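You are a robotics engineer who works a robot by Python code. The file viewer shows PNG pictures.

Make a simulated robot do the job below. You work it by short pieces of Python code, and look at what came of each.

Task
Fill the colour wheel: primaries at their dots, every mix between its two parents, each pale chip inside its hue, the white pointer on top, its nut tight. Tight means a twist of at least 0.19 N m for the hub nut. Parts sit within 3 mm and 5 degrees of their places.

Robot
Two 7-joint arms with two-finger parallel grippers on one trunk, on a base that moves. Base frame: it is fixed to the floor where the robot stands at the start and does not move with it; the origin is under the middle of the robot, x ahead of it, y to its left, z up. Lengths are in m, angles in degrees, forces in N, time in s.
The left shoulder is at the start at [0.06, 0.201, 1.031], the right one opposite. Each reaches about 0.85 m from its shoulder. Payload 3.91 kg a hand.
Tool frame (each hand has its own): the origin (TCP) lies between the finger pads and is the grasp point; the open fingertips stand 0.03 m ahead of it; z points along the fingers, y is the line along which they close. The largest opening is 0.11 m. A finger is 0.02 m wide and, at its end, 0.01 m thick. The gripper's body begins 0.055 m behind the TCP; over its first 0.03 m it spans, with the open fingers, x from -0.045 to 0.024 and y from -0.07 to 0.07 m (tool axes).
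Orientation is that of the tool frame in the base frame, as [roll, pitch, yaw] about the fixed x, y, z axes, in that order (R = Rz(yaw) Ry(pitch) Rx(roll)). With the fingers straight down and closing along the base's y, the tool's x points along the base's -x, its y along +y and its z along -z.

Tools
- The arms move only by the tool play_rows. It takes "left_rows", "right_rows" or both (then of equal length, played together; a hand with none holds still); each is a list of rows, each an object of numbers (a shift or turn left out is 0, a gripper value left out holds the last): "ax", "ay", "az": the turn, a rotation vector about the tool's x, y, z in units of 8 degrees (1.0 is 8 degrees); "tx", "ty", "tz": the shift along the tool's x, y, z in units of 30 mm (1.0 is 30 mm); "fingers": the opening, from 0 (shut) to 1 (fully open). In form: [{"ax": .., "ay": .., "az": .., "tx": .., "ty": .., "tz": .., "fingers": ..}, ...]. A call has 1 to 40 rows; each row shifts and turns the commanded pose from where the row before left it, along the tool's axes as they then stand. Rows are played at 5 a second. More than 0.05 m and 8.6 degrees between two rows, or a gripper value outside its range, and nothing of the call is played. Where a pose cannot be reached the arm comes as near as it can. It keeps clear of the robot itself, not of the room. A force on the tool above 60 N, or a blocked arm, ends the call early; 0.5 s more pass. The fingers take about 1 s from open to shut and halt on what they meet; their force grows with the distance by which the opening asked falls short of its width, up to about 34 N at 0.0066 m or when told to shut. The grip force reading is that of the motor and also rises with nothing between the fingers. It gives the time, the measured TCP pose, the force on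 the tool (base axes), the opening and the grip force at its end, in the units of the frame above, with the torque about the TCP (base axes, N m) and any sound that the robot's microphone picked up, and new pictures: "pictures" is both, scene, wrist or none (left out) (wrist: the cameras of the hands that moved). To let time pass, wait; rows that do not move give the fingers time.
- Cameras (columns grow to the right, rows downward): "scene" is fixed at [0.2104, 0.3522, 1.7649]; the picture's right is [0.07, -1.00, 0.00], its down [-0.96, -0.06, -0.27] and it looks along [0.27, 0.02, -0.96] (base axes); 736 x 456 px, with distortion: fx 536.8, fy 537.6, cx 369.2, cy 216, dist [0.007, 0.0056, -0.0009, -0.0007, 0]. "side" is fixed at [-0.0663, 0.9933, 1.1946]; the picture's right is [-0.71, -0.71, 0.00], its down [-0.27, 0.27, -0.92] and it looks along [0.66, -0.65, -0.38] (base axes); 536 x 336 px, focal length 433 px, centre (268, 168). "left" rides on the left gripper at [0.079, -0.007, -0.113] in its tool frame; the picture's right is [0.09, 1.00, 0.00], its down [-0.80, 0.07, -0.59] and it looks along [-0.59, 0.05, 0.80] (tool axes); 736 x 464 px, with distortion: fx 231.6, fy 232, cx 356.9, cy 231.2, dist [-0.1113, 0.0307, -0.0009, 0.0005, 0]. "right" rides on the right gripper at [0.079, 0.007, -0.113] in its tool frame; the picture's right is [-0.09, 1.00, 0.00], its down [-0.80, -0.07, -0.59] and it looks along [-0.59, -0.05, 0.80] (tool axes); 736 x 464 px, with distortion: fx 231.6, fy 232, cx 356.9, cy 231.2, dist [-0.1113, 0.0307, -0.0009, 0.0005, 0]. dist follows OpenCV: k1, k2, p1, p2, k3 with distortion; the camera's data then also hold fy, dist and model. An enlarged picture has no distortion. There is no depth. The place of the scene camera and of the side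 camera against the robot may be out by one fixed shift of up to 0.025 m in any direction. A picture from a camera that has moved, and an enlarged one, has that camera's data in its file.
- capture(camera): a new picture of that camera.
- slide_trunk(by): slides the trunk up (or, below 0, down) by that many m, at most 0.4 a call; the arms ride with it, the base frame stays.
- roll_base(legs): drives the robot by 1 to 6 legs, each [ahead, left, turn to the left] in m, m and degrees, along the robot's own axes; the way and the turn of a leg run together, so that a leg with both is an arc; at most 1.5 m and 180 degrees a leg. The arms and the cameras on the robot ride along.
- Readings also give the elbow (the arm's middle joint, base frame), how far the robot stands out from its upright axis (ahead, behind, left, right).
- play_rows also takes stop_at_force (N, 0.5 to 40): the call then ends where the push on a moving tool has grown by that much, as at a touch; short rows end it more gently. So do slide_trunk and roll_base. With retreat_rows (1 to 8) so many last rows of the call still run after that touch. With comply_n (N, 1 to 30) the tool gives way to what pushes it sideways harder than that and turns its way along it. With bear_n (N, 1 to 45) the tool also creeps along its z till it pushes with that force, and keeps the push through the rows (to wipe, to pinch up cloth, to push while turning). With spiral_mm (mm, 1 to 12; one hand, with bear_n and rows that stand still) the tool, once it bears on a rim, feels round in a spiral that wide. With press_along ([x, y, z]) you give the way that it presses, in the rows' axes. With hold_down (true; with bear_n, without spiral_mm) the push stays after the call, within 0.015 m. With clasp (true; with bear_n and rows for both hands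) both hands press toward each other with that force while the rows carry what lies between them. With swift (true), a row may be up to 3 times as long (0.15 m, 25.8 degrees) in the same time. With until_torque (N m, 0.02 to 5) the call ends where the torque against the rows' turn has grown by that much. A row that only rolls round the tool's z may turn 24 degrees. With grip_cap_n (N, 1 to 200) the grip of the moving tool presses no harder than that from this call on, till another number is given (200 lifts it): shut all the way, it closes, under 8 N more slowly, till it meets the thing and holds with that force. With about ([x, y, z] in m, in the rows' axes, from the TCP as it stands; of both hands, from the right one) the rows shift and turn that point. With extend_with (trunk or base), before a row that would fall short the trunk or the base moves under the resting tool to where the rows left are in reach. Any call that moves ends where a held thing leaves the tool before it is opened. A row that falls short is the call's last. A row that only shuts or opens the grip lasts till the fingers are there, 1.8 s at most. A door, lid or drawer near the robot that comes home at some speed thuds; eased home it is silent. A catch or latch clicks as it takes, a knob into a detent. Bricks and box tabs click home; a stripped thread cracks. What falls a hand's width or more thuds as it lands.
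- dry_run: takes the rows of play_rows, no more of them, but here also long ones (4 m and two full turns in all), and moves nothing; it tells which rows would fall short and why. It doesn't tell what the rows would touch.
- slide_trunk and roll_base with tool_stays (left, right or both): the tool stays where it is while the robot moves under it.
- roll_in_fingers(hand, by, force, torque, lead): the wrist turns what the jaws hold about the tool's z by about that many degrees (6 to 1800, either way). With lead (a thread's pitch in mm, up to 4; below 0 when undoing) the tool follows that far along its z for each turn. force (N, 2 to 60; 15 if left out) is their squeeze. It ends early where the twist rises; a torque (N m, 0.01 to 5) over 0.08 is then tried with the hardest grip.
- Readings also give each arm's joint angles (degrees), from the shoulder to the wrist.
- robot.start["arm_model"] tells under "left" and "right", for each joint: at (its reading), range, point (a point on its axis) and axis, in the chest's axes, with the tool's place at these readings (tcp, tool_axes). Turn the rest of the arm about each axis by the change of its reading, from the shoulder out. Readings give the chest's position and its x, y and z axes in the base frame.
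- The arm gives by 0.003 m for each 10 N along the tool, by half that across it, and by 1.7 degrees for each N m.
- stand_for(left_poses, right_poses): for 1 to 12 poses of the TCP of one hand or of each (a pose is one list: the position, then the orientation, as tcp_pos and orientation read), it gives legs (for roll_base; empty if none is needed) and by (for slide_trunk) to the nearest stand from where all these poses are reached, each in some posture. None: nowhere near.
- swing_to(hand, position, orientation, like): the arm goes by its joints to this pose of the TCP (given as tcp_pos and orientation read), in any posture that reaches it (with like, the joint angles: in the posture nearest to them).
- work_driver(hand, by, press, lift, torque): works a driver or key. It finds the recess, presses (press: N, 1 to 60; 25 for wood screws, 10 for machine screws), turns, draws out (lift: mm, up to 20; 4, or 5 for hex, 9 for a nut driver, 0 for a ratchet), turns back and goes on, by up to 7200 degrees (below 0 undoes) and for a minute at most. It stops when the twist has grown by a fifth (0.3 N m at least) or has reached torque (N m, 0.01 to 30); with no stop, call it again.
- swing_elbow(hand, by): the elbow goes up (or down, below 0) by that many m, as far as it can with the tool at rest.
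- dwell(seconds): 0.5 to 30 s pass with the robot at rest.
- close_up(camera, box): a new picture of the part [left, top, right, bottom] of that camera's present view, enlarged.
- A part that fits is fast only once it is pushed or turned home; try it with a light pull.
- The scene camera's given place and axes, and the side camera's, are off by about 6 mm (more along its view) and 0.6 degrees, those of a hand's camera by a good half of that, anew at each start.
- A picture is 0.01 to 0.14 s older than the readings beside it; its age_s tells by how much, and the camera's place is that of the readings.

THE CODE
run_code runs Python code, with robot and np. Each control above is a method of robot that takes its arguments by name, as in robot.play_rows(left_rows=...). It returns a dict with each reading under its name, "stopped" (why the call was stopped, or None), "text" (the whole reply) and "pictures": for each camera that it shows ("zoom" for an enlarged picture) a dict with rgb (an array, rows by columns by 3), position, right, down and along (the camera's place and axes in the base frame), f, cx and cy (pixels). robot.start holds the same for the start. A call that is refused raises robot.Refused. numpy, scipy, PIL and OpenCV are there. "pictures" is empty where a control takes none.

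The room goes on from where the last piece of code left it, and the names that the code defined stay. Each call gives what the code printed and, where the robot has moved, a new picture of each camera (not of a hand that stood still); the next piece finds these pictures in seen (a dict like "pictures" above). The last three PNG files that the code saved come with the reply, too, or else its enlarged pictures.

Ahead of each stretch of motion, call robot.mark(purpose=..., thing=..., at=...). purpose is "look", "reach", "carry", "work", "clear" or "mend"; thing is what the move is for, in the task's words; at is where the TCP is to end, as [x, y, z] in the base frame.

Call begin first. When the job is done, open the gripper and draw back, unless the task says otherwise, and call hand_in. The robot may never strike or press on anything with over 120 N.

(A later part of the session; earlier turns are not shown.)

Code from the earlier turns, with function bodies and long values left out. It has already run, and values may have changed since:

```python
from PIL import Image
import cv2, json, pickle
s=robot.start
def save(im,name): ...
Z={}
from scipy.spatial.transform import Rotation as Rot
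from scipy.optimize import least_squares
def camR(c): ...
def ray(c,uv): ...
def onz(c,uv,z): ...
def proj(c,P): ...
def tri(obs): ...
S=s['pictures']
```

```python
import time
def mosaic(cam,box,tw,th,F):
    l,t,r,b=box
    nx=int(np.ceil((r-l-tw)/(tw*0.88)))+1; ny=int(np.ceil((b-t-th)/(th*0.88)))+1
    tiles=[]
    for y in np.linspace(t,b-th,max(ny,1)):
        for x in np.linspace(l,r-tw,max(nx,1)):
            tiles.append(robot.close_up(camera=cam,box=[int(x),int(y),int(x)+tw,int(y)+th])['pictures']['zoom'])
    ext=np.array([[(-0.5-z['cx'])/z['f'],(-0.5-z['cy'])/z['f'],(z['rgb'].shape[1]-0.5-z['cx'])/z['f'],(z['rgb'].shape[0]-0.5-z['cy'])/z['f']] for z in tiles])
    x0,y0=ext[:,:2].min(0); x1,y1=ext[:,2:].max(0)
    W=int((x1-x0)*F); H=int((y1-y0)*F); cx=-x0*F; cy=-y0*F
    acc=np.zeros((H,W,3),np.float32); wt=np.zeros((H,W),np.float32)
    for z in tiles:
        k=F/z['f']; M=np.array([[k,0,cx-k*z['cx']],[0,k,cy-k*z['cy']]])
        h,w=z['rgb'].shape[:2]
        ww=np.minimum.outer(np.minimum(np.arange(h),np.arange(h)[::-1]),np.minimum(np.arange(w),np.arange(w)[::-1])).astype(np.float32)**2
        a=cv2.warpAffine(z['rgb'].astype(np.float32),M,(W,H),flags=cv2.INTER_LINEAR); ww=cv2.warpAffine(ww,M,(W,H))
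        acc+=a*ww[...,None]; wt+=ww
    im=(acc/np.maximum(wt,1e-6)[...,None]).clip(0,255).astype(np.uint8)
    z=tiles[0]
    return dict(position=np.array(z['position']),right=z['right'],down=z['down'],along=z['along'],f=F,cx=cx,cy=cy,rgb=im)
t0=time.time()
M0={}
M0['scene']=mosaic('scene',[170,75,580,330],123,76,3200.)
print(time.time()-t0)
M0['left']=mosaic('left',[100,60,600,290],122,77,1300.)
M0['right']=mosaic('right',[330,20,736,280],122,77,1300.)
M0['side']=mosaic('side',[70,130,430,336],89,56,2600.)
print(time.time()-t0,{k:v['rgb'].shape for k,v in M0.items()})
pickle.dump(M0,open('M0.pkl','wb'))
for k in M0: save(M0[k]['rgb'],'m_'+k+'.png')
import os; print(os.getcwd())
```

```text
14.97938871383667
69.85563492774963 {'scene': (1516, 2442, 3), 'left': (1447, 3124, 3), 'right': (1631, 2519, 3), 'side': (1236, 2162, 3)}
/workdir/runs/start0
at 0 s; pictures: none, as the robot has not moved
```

View /workdir/runs/start0/m_scene.png

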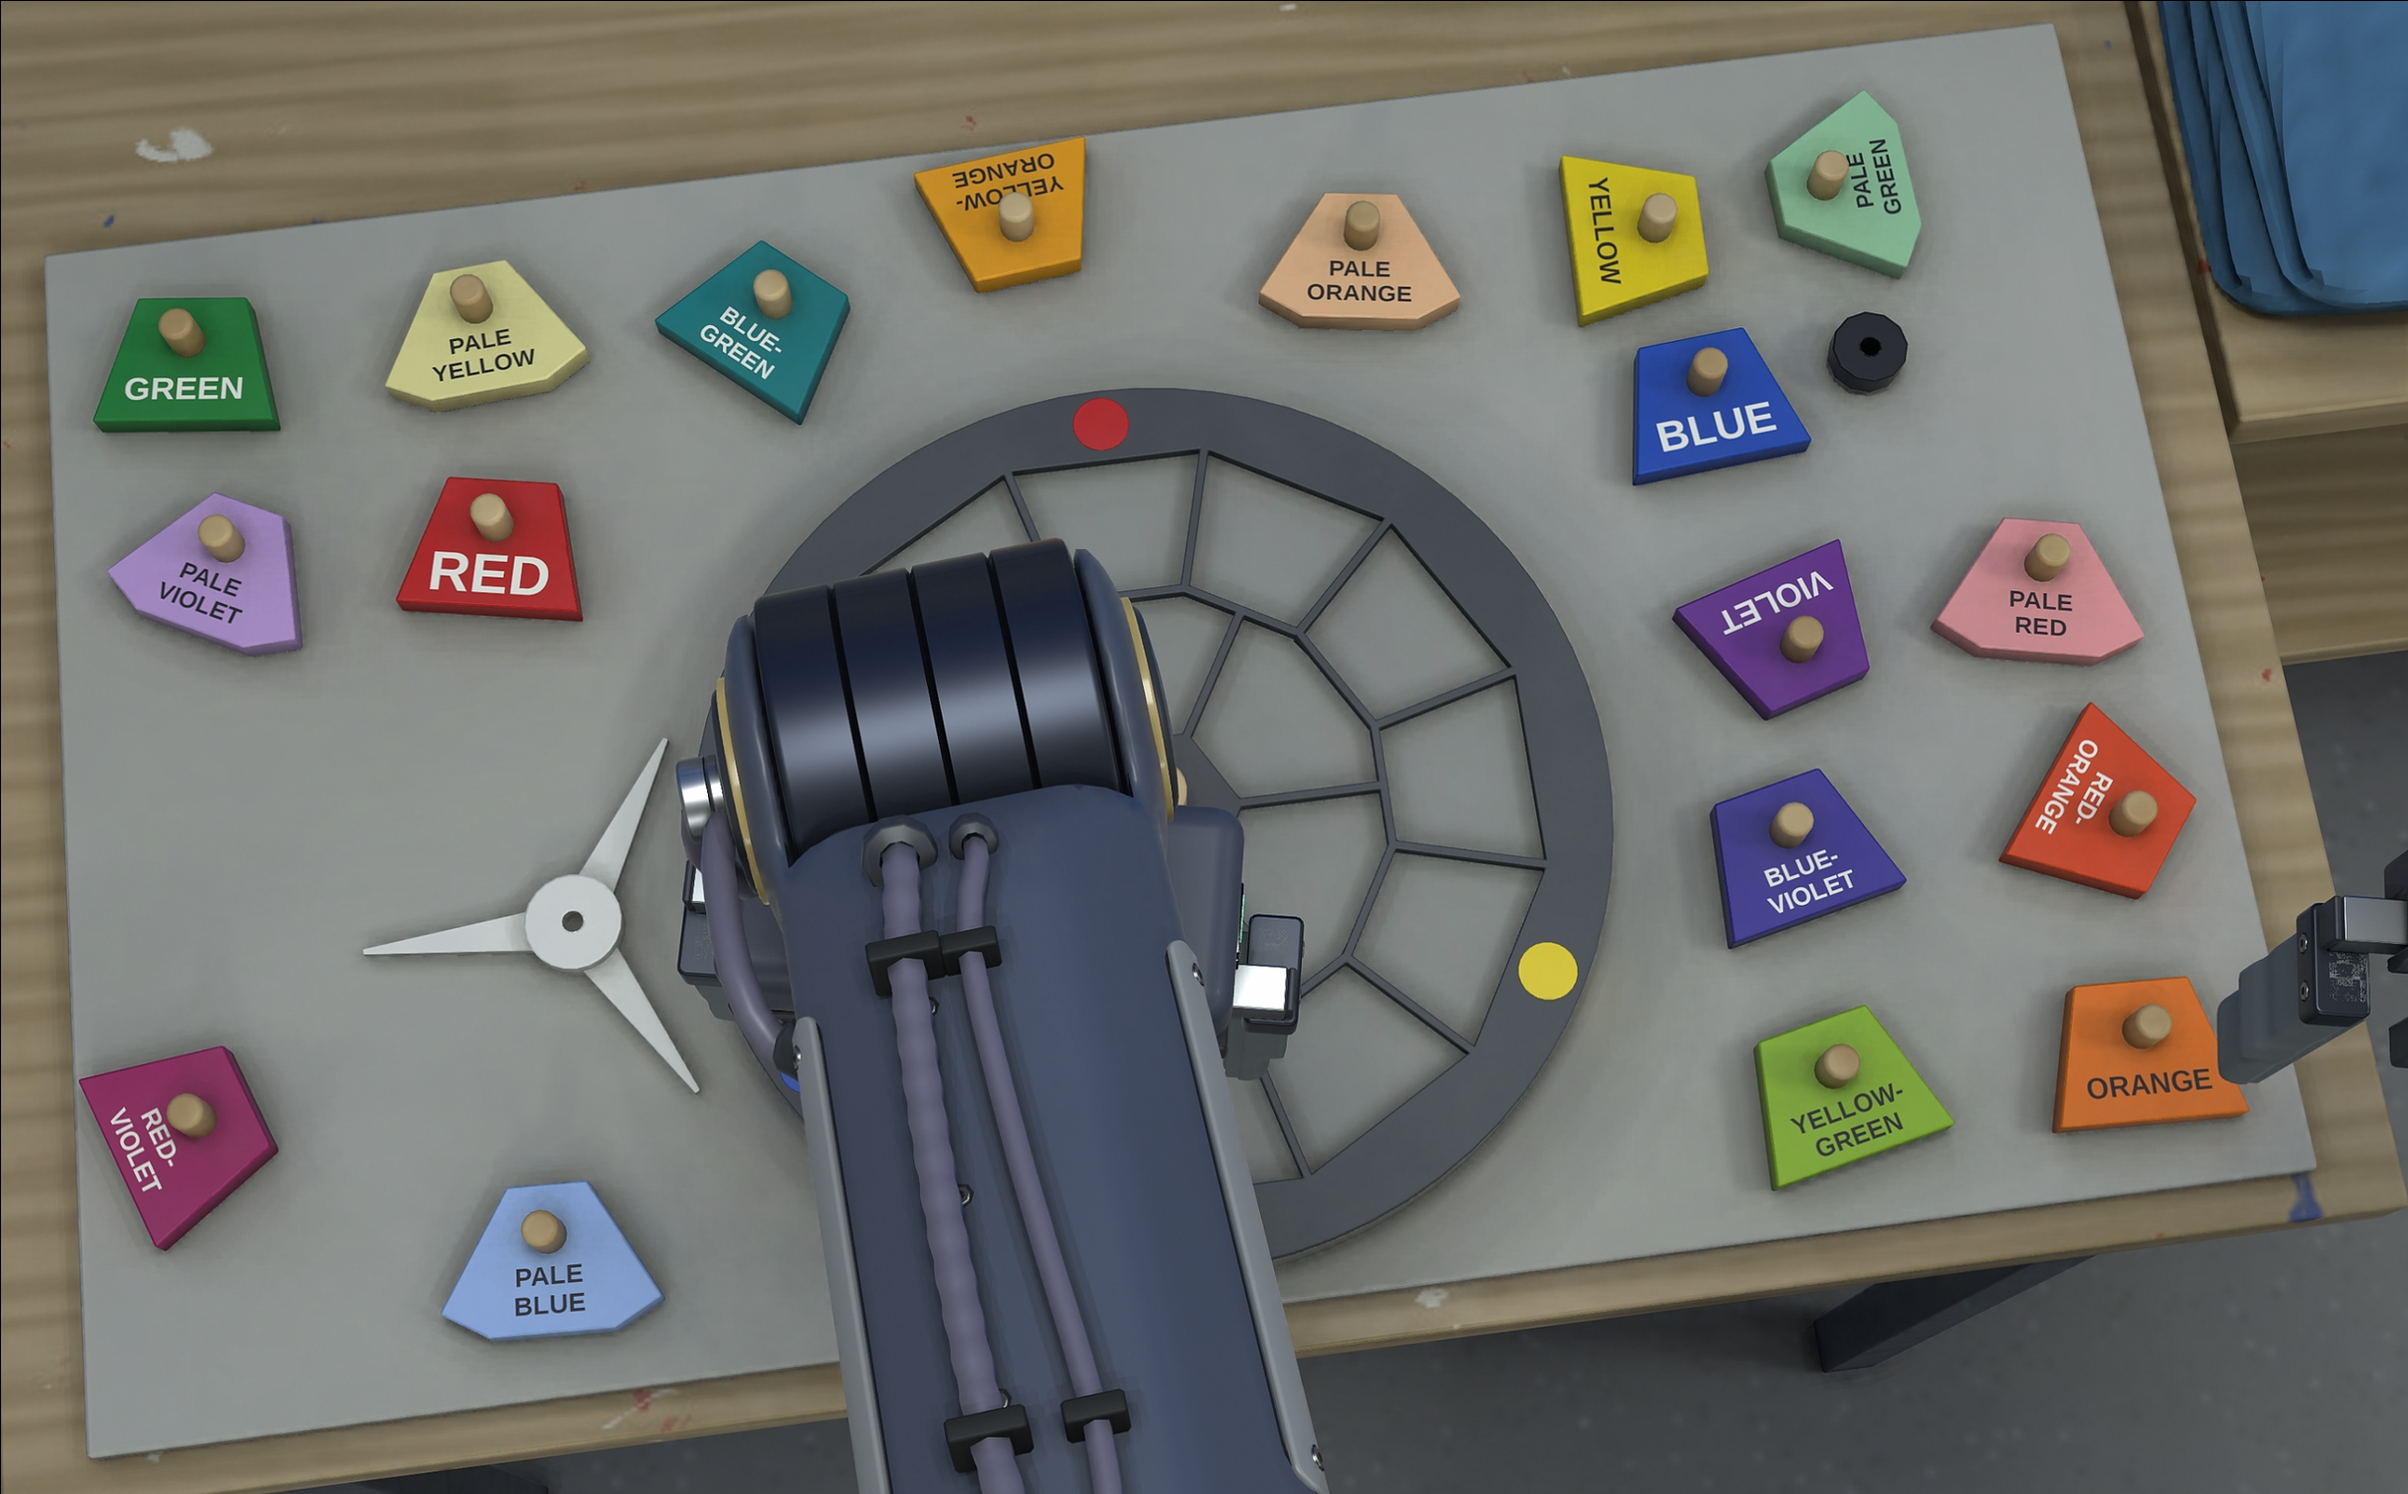

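View /workdir/runs/start0/m_left.png

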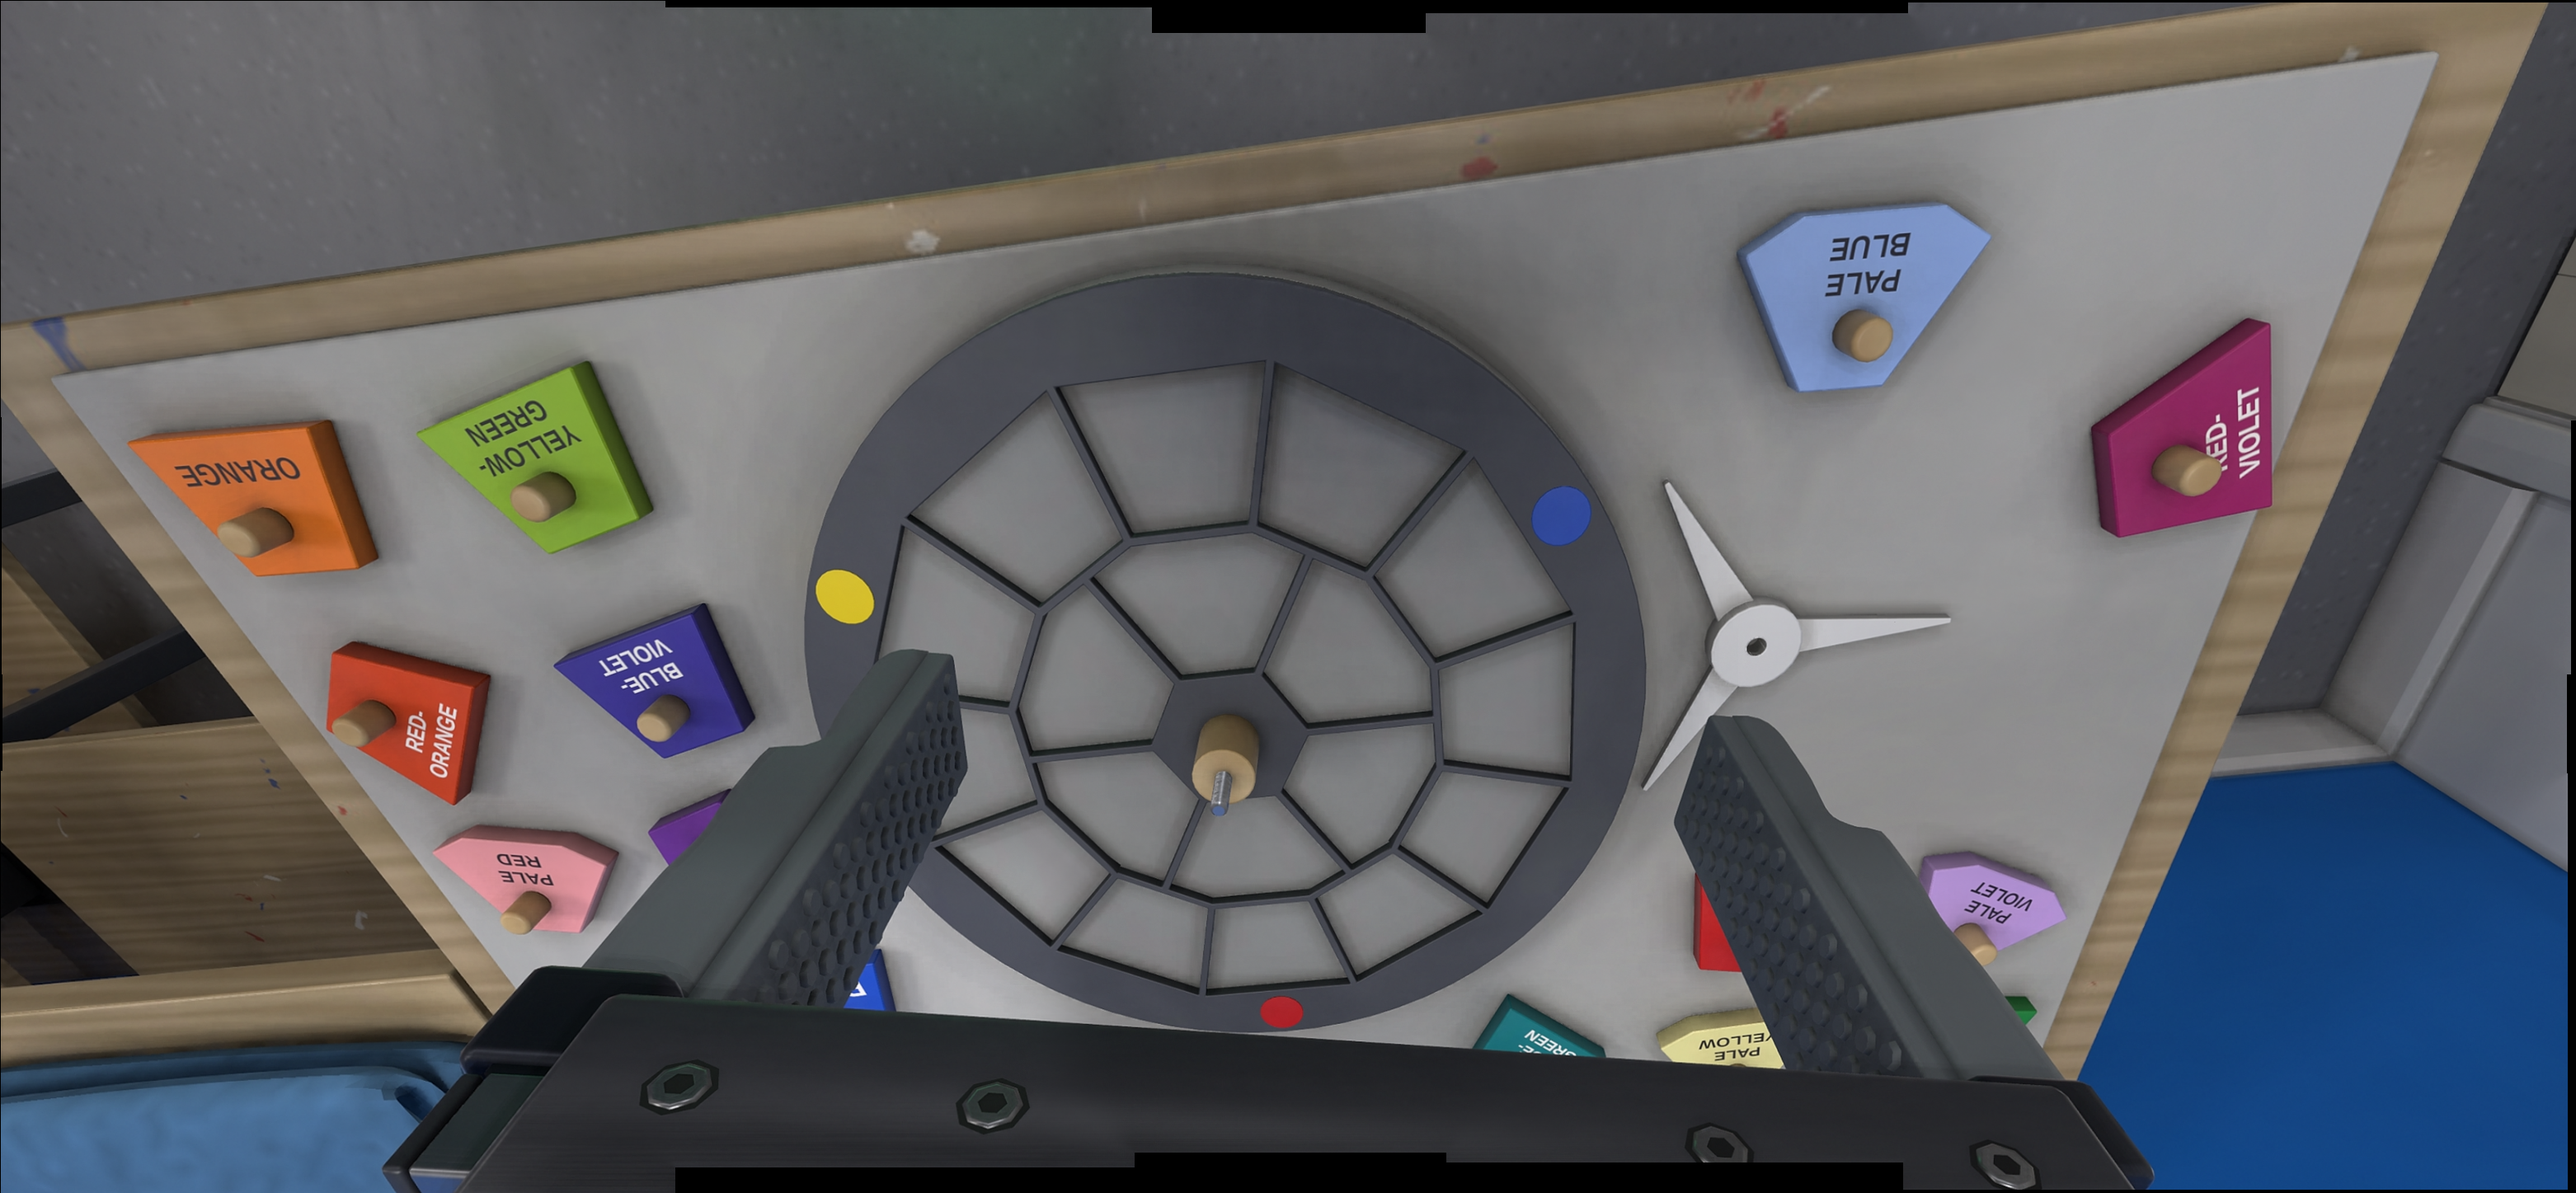

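View /workdir/runs/start0/m_right.png

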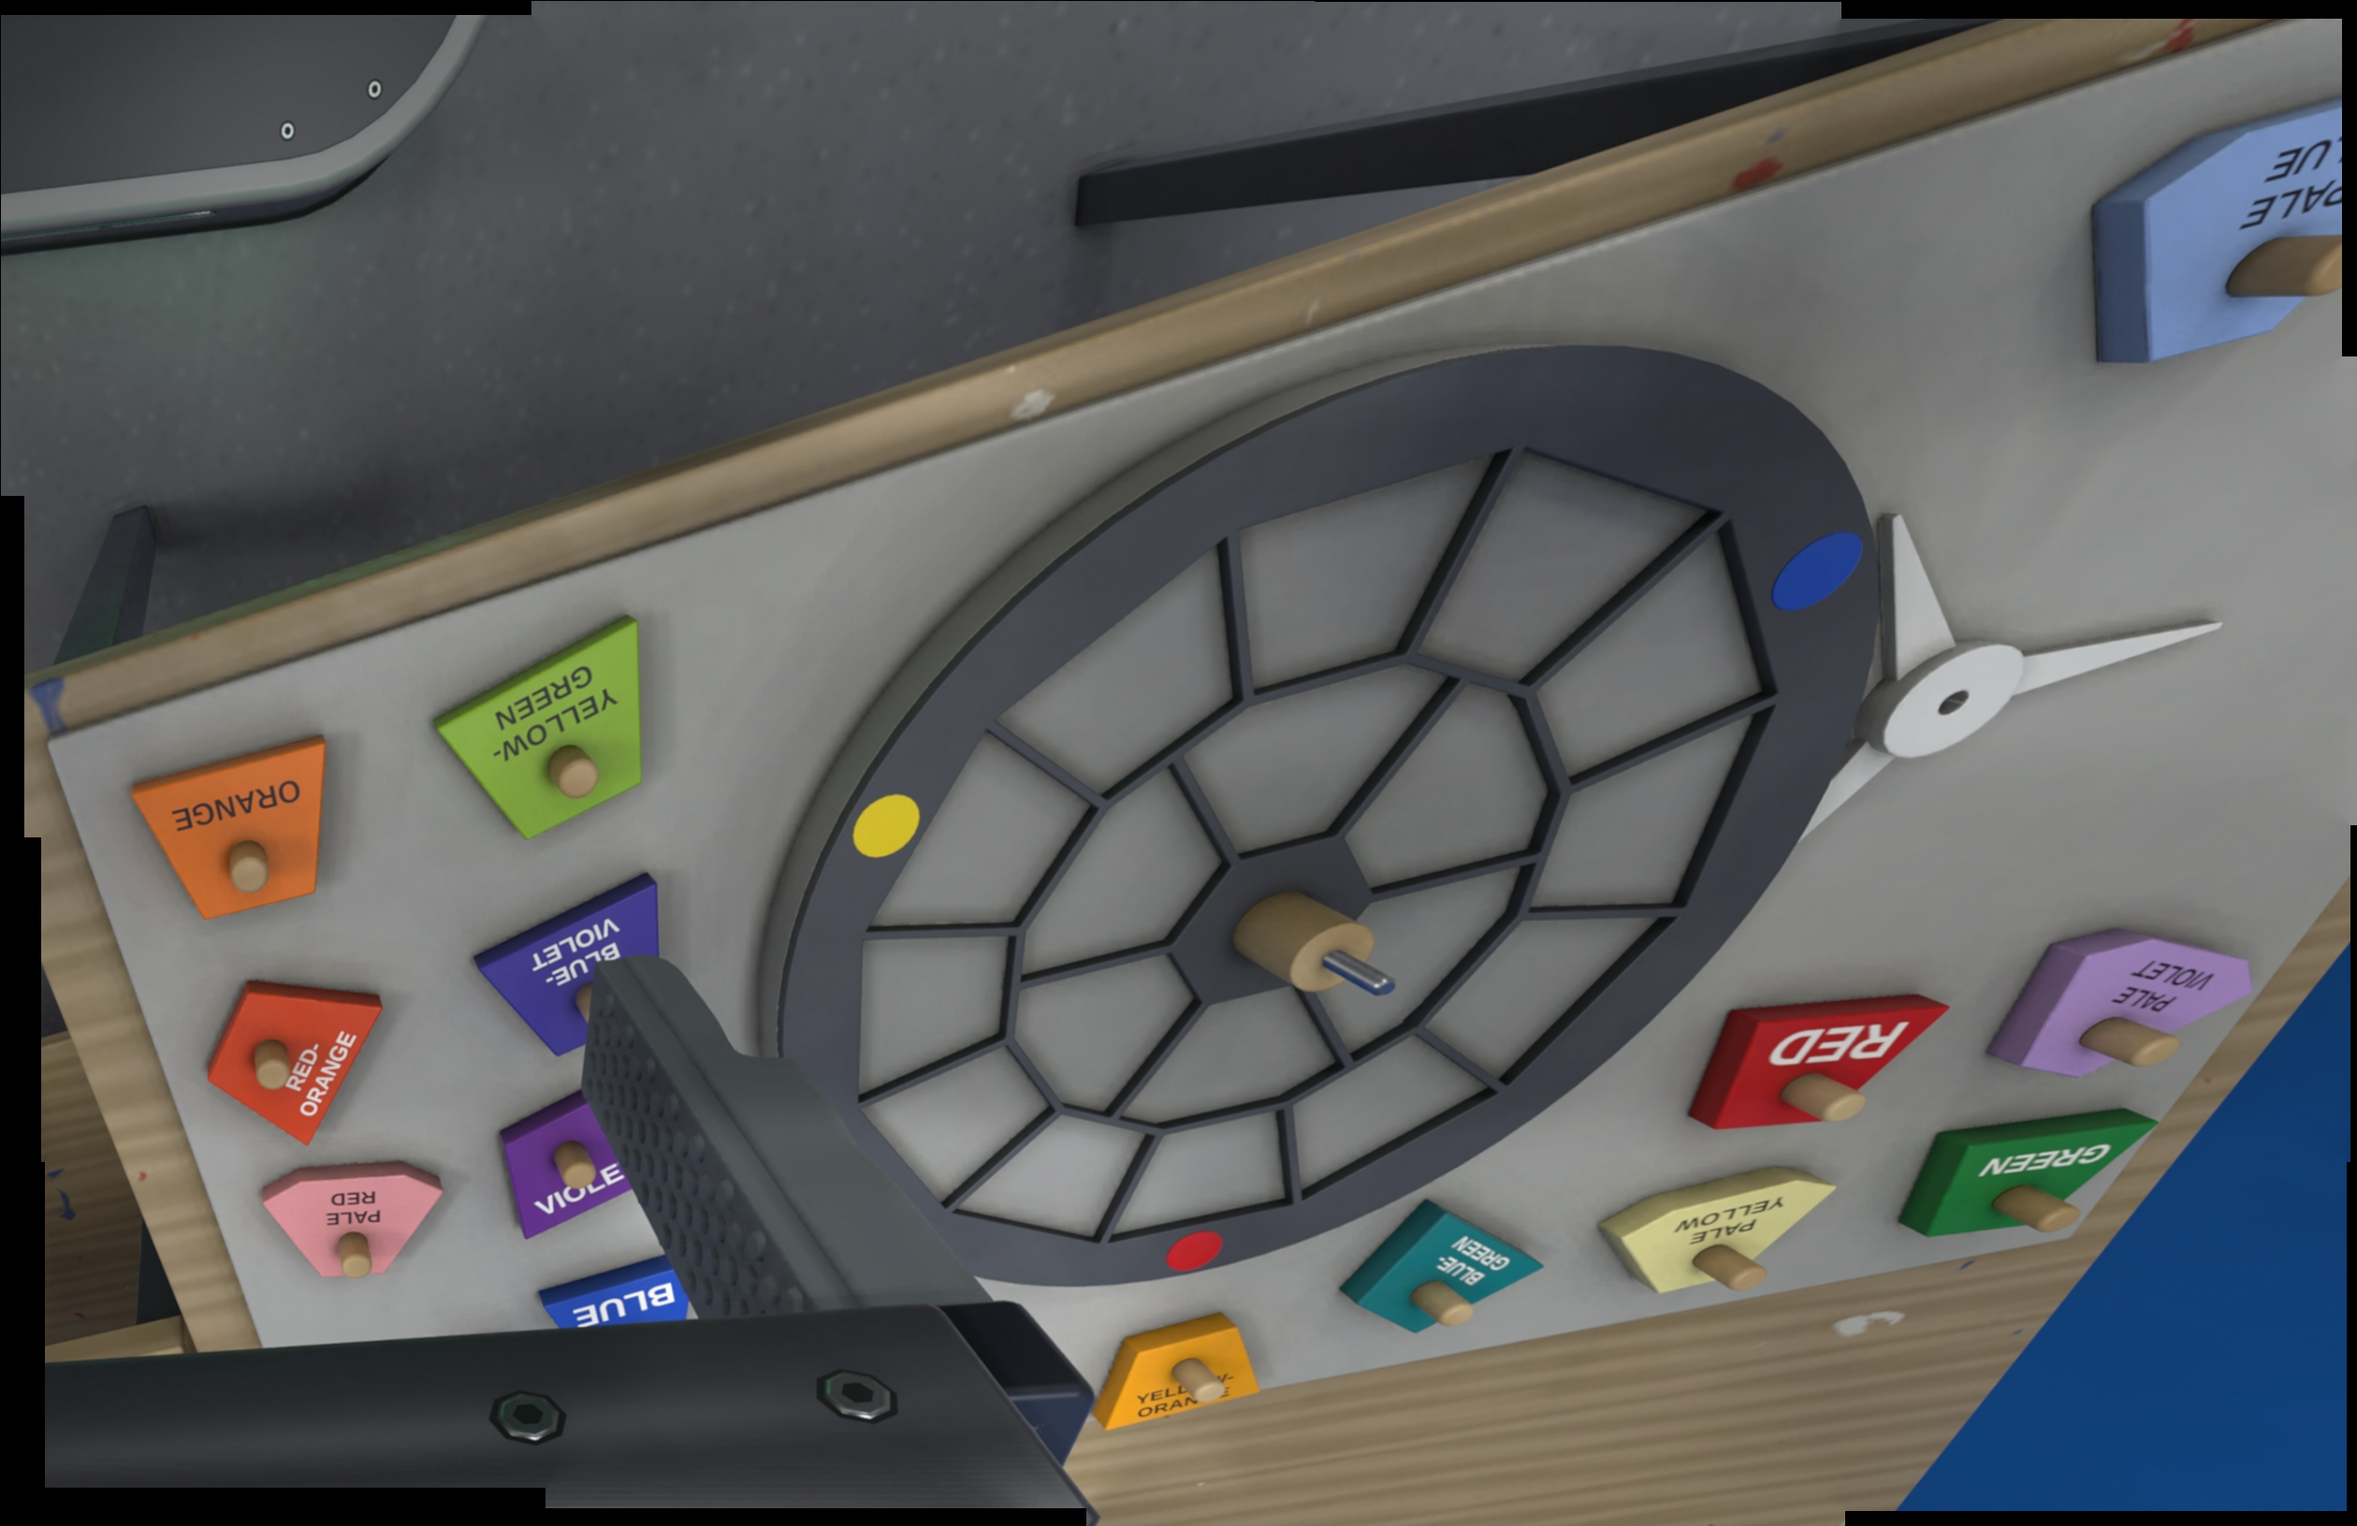

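View /workdir/runs/start0/m_side.png

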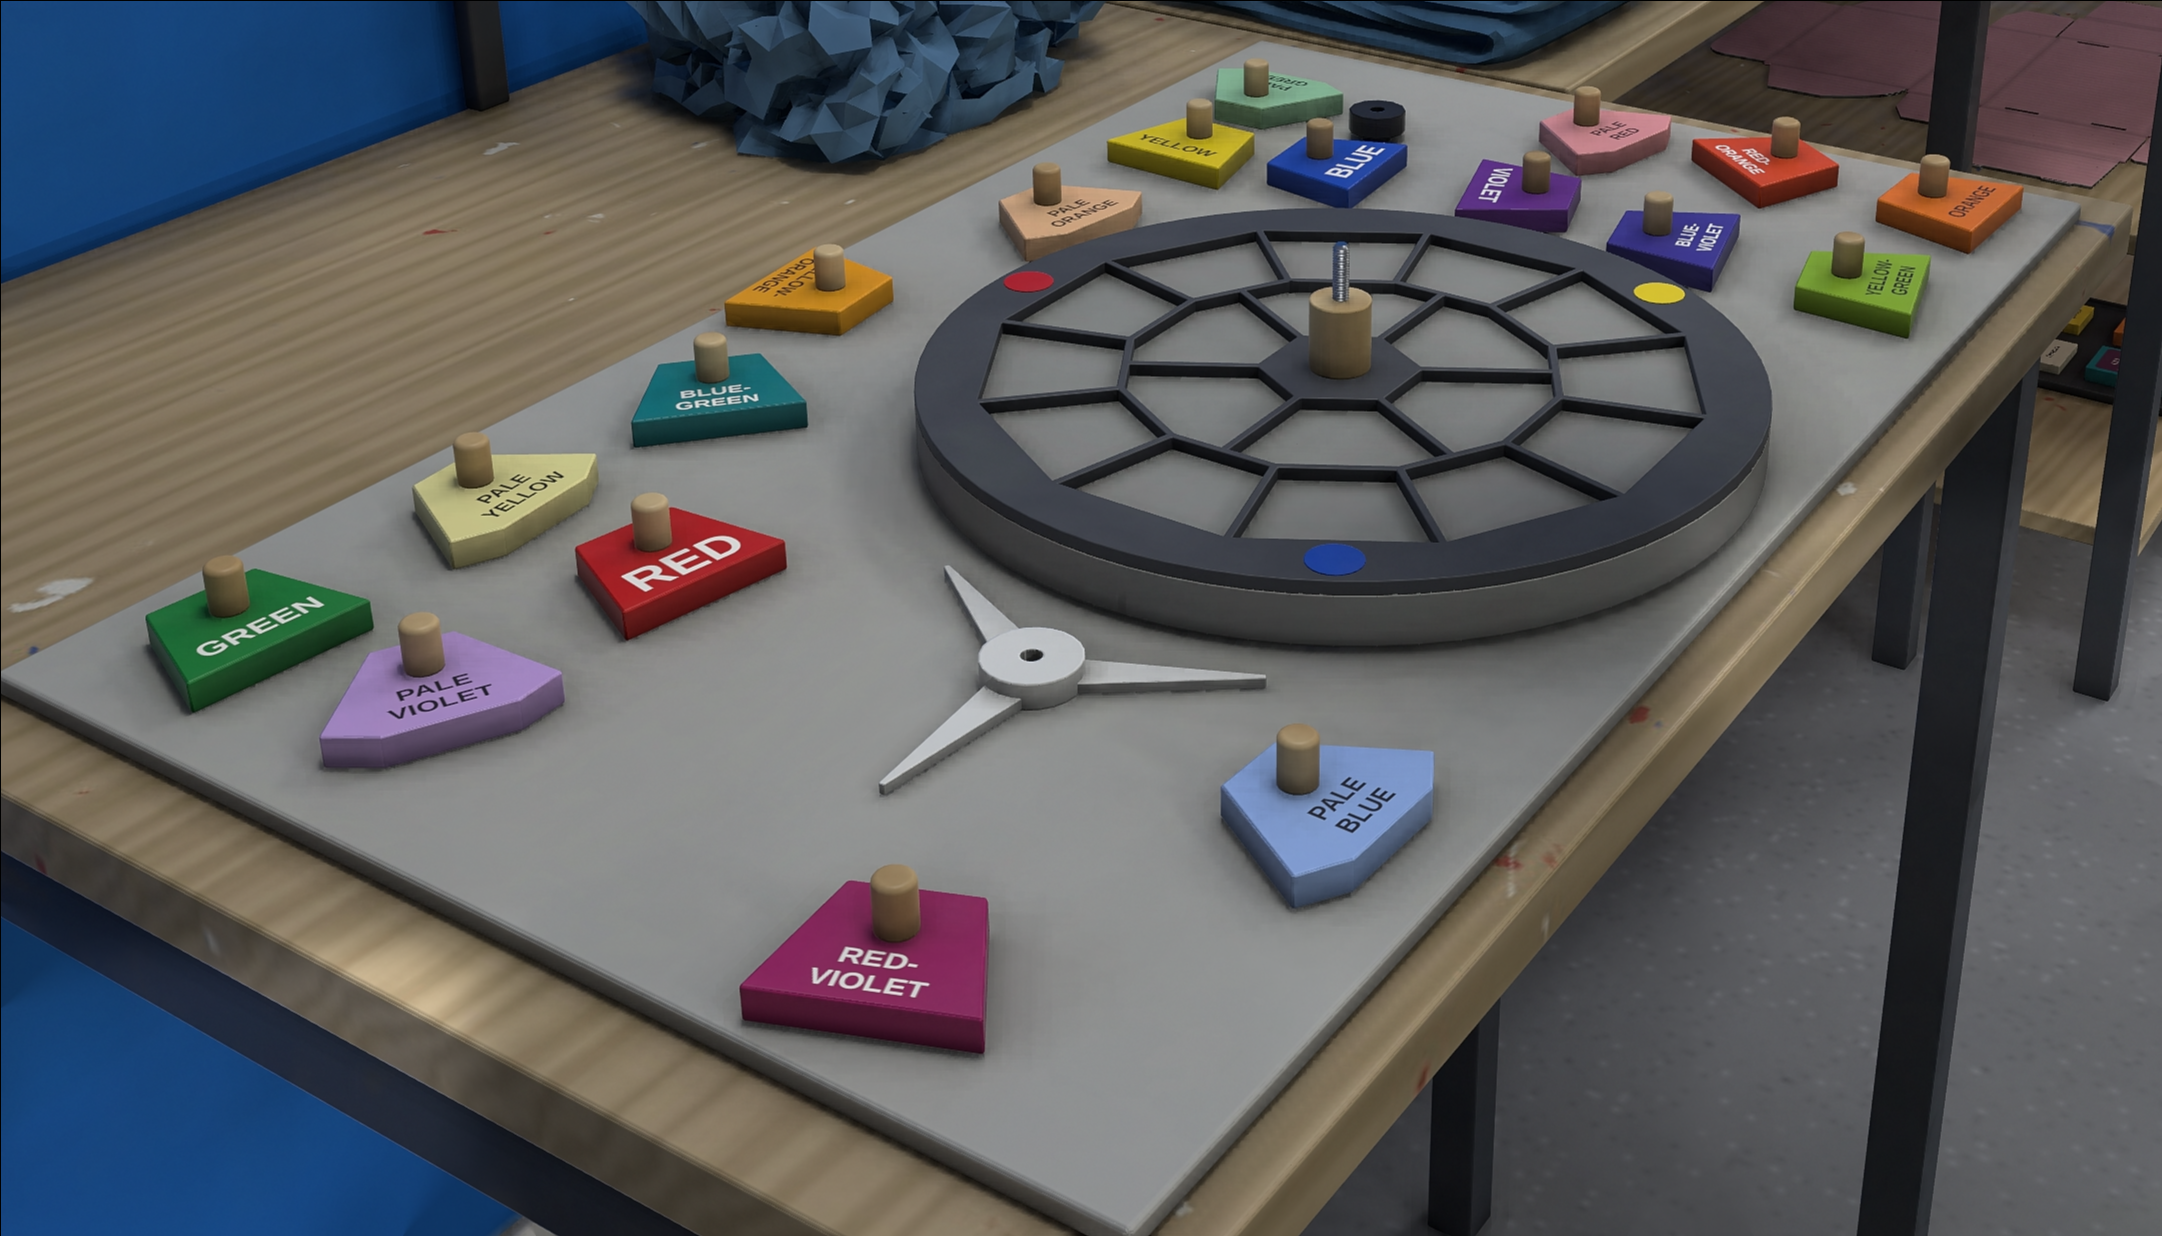

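```python
sc={'scene':2442/2436,'left':3124/2576,'right':2519/2380,'side':1.0}
O={'scene':dict(dR=(1113.5,429.5),dY=(1566,982.5),mFL=(46,260),mFR=(2078,24),mNR=(2342,1182),mNL=(90,1474),ph=(579,932),pA=(673,748),pB=(368,963),pC=(706,1104),nut=(1891,350),
 G=(178,327),pY=(472,293),BG=(779,288),YO=(1027,210),pO=(1378,219),Y=(1680,211),pG=(1853,167),B=(1730,367),pV=(218,536),R=(493,515),V=(1827,639),pR=(2077,556),BV=(1816,828),RO=(2164,818),YG=(1862,1076),O=(2178,1035),RV=(187,1125),pBl=(546,1244)),
'left':dict(dY=(845,596.5),dB=(1561,515.5),dR=(1281.5,1011.5),mNR=(52,378),mNL=(2436,53),ph=(1756,646.5),pC=(1668,484),pB=(1950,620),pA=(1645,789),stud=(1219,808),post=(1223,776),pBl=(1868,338),RV=(2196,473),YG=(535,500),O=(241,537),BV=(656,724),RO=(351,730),pR=(517,919)),
'right':dict(dY=(895,833.5),dB=(1835,577),dR=(1206,1263.5),mNR=(49,752),mFL=(2092,1248),ph=(1972,709),pC=(1917,521),pB=(2243,630),stud=(1399,995),post=(1345,966),O=(251,883),YG=(583,786),RO=(274,1083),pR=(360,1277),V=(585,1186),YO=(1219,1404),BG=(1469,1326),R=(1863,1117),pY=(1763,1287),G=(2079,1229),pV=(2178,1060)),
'side':dict(dR=(1028,281.5),dY=(1659.5,293),dB=(1335,559.5),mFR=(1262,42),mNR=(2082,203),ph=(1031,655),pA=(947,567),pB=(883,786),pC=(1265,677),stud=(1341,244),post=(1340,299),nut=(1377,109),
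 G=(223,565),pV=(419,622),pY=(471,440),R=(650,500),BG=(710,340),YO=(829,250),pO=(1046,168),Y=(1199,103),pG=(1256,63),B=(1320,123),V=(1536,156),pR=(1587,91),BV=(1658,197),RO=(1786,121),YG=(1849,238),O=(1935,160),pBl=(1298,734),RV=(894,877))}
chips=['R','RO','O','YO','Y','YG','G','BG','B','BV','V','RV','pR','pO','pY','pG','pBl','pV']
names=sorted({n for c in O for n in O[c]})
def adj(c,d):
    R=camR(c)@Rot.from_rotvec(d[3:6]).as_matrix().T
    o=dict(c); o['position']=np.array(c['position'])+d[:3]; o['right'],o['down'],o['along']=R; return o
cams=['scene','side','left','right']
P0=np.array([tri([(M0[c],np.array(O[c][n])*sc[c]) for c in O if n in O[c]])[0] for n in names])
groups=[chips,['dR','dY','dB'],['mFL','mFR','mNR','mNL'],['pA','pB','pC']]
def res(x):
    D=x[:24].reshape(4,6); sh=x[24:27]; P=dict(zip(names,x[27:].reshape(-1,3))); r=[]
    for c,d in zip(cams,D):
        cc=adj(M0[c],d)
        ns=list(O[c]); uv=proj(cc,[P[n] for n in ns])
        w=np.array([1 if n[0]=='d' or n=='ph' else 2.5 for n in ns])
        r+=list(((uv-np.array([O[c][n] for n in ns])*sc[c])/w[:,None]).ravel())
        if c in('scene','side'): r+=list((d[:3]-sh)/0.004)+list(d[3:]/np.radians(0.4))
        else: r+=list(d[:3]/0.002)+list(d[3:]/np.radians(0.22))
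    r+=list(sh/0.015)
    for g in groups:
        z=np.array([P[n][2] for n in g]); r+=list((z-z.mean())/0.0001)
    return np.array(r)
sol=least_squares(res,np.r_[np.zeros(27),P0.ravel()],x_scale=0.001,loss='soft_l1')
x=sol.x; D0=dict(zip(cams,x[:24].reshape(4,6))); P=dict(zip(names,x[27:].reshape(-1,3)))
print(np.sqrt(np.mean(sol.fun**2)),x[24:27])
for c in cams: print(c,D0[c][:3]*1000,np.degrees(D0[c][3:]))
for n in names: print(n,P[n])
cen=(P['dR']+P['dY']+P['dB'])/3; print(cen,[ (np.linalg.norm(P[k]-cen),np.degrees(np.arctan2(*(P[k]-cen)[1::-1]))) for k in('dR','dY','dB')])
C0={c:adj(M0[c],D0[c]) for c in cams}
```

```text
0.4483263805346817 [-0.0078 -0.0003 -0.001 ]
scene [-9.5848 -0.433   6.6537] [-0.0736  0.1953  0.5041]
side [-6.5926 -0.1678 -9.5465] [ 0.3617 -0.2073  0.1737]
left [ 0.4903 -2.0737 -2.1565] [-0.3277 -0.0163 -0.0886]
right [-0.3589  2.0892  2.2157] [ 0.0182 -0.1054  0.0032]
B [0.6493 0.2022 0.7921]
BG [0.6539 0.5204 0.7921]
BV [0.4917 0.1705 0.7921]
G [0.6243 0.7189 0.7921]
O [0.4333 0.0556 0.7921]
R [0.5659 0.6051 0.7921]
RO [0.5038 0.0594 0.7921]
RV [0.358  0.6726 0.7921]
V [0.556  0.1683 0.7921]
Y [0.7052 0.2208 0.7921]
YG [0.4129 0.1542 0.7921]
YO [0.6889 0.44   0.7921]
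dB [0.3879 0.4794 0.7917]
dR [0.612  0.4049 0.7917]
dY [0.4357 0.2476 0.7917]
mFL [0.657  0.7776 0.7669]
mFR [0.8009 0.0803 0.7669]
mNL [0.2513 0.6937 0.7669]
mNR [ 0.3957 -0.0035  0.7669]
nut [0.6648 0.1467 0.7806]
pA [0.4976 0.5413 0.7702]
pB [0.4181 0.6307 0.7702]
pBl [0.3298 0.5567 0.7921]
pC [0.3807 0.5172 0.7702]
pG [0.7259 0.1629 0.7921]
pO [0.6945 0.3222 0.7921]
pR [0.5905 0.0875 0.7921]
pV [0.5516 0.6941 0.7921]
pY [0.6443 0.6225 0.7921]
ph [0.4324 0.563  0.7754]
post [0.4786 0.3772 0.8169]
stud [0.4785 0.3773 0.8373]
[0.4785 0.3773 0.7917] [(np.float64(0.1363303717481384), np.float64(11.692282634666235)), (np.float64(0.13657922075739878), np.float64(-108.28423536635914)), (np.float64(0.1365033953124863), np.float64(131.61357689561345))]
at 0 s; pictures: none, as the robot has not moved
```

```python
def rect(c,cen,ang,z,half,mmpp=0.2,halfy=None):
    # image: right = u axis (angle ang), up = v axis (ang+90)
    halfy=halfy or half
    n=int(2*half/(mmpp*1e-3)); m=int(2*halfy/(mmpp*1e-3))
    u=(np.arange(n)-n/2)*mmpp*1e-3; v=-(np.arange(m)-m/2)*mmpp*1e-3
    U,V=np.meshgrid(u,v); a=np.radians(ang)
    X=cen[0]+U*np.cos(a)-V*np.sin(a); Y=cen[1]+U*np.sin(a)+V*np.cos(a)
    uv=proj(c,np.c_[X.ravel(),Y.ravel(),np.full(X.size,z)]).reshape(m,n,2).astype(np.float32)
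    return cv2.remap(c['rgb'],uv[...,0],uv[...,1],cv2.INTER_LINEAR)
im=rect(C0['left'],cen,11.67,0.7917,0.15,0.2); save(im,'r1.png')
# chip top heights by triangulating a few corners
for n,obs in dict(RVa=dict(scene=(80,1094),left=(2271,506),side=(742,988)),RVb=dict(scene=(159,1261),left=(2270,325),side=(984,1019)),
   Oa=dict(scene=(2082,1142),left=(311,427),side=(1972,230),right=(327,751)),RDa=dict(scene=(401,606),side=(624,610),right=(1968,1017))).items():
    print(n,tri([(C0[c],np.array(uv)*sc[c]) for c,uv in obs.items()]))
```

```text
RVa (array([0.3677, 0.7135, 0.777 ]), [np.float64(0.00023429076151728733), np.float64(0.0006050052862637036), np.float64(0.0004463825554248537)])
RVb (array([0.317 , 0.6801, 0.7776]), [np.float64(0.00044561046906528215), np.float64(0.0006432533728947799), np.float64(0.00040379566232547965)])
Oa (array([0.4003, 0.0812, 0.7775]), [np.float64(0.0007152803477779551), np.float64(0.00031234913664777373), np.float64(0.00042037275864917004), np.float64(0.0006401300471751858)])
RDa (array([0.5376, 0.6349, 0.7773]), [np.float64(7.645658791934079e-05), np.float64(0.00012936413001439688), np.float64(0.00015616831709945627)])
at 0 s; pictures: r1.png
```

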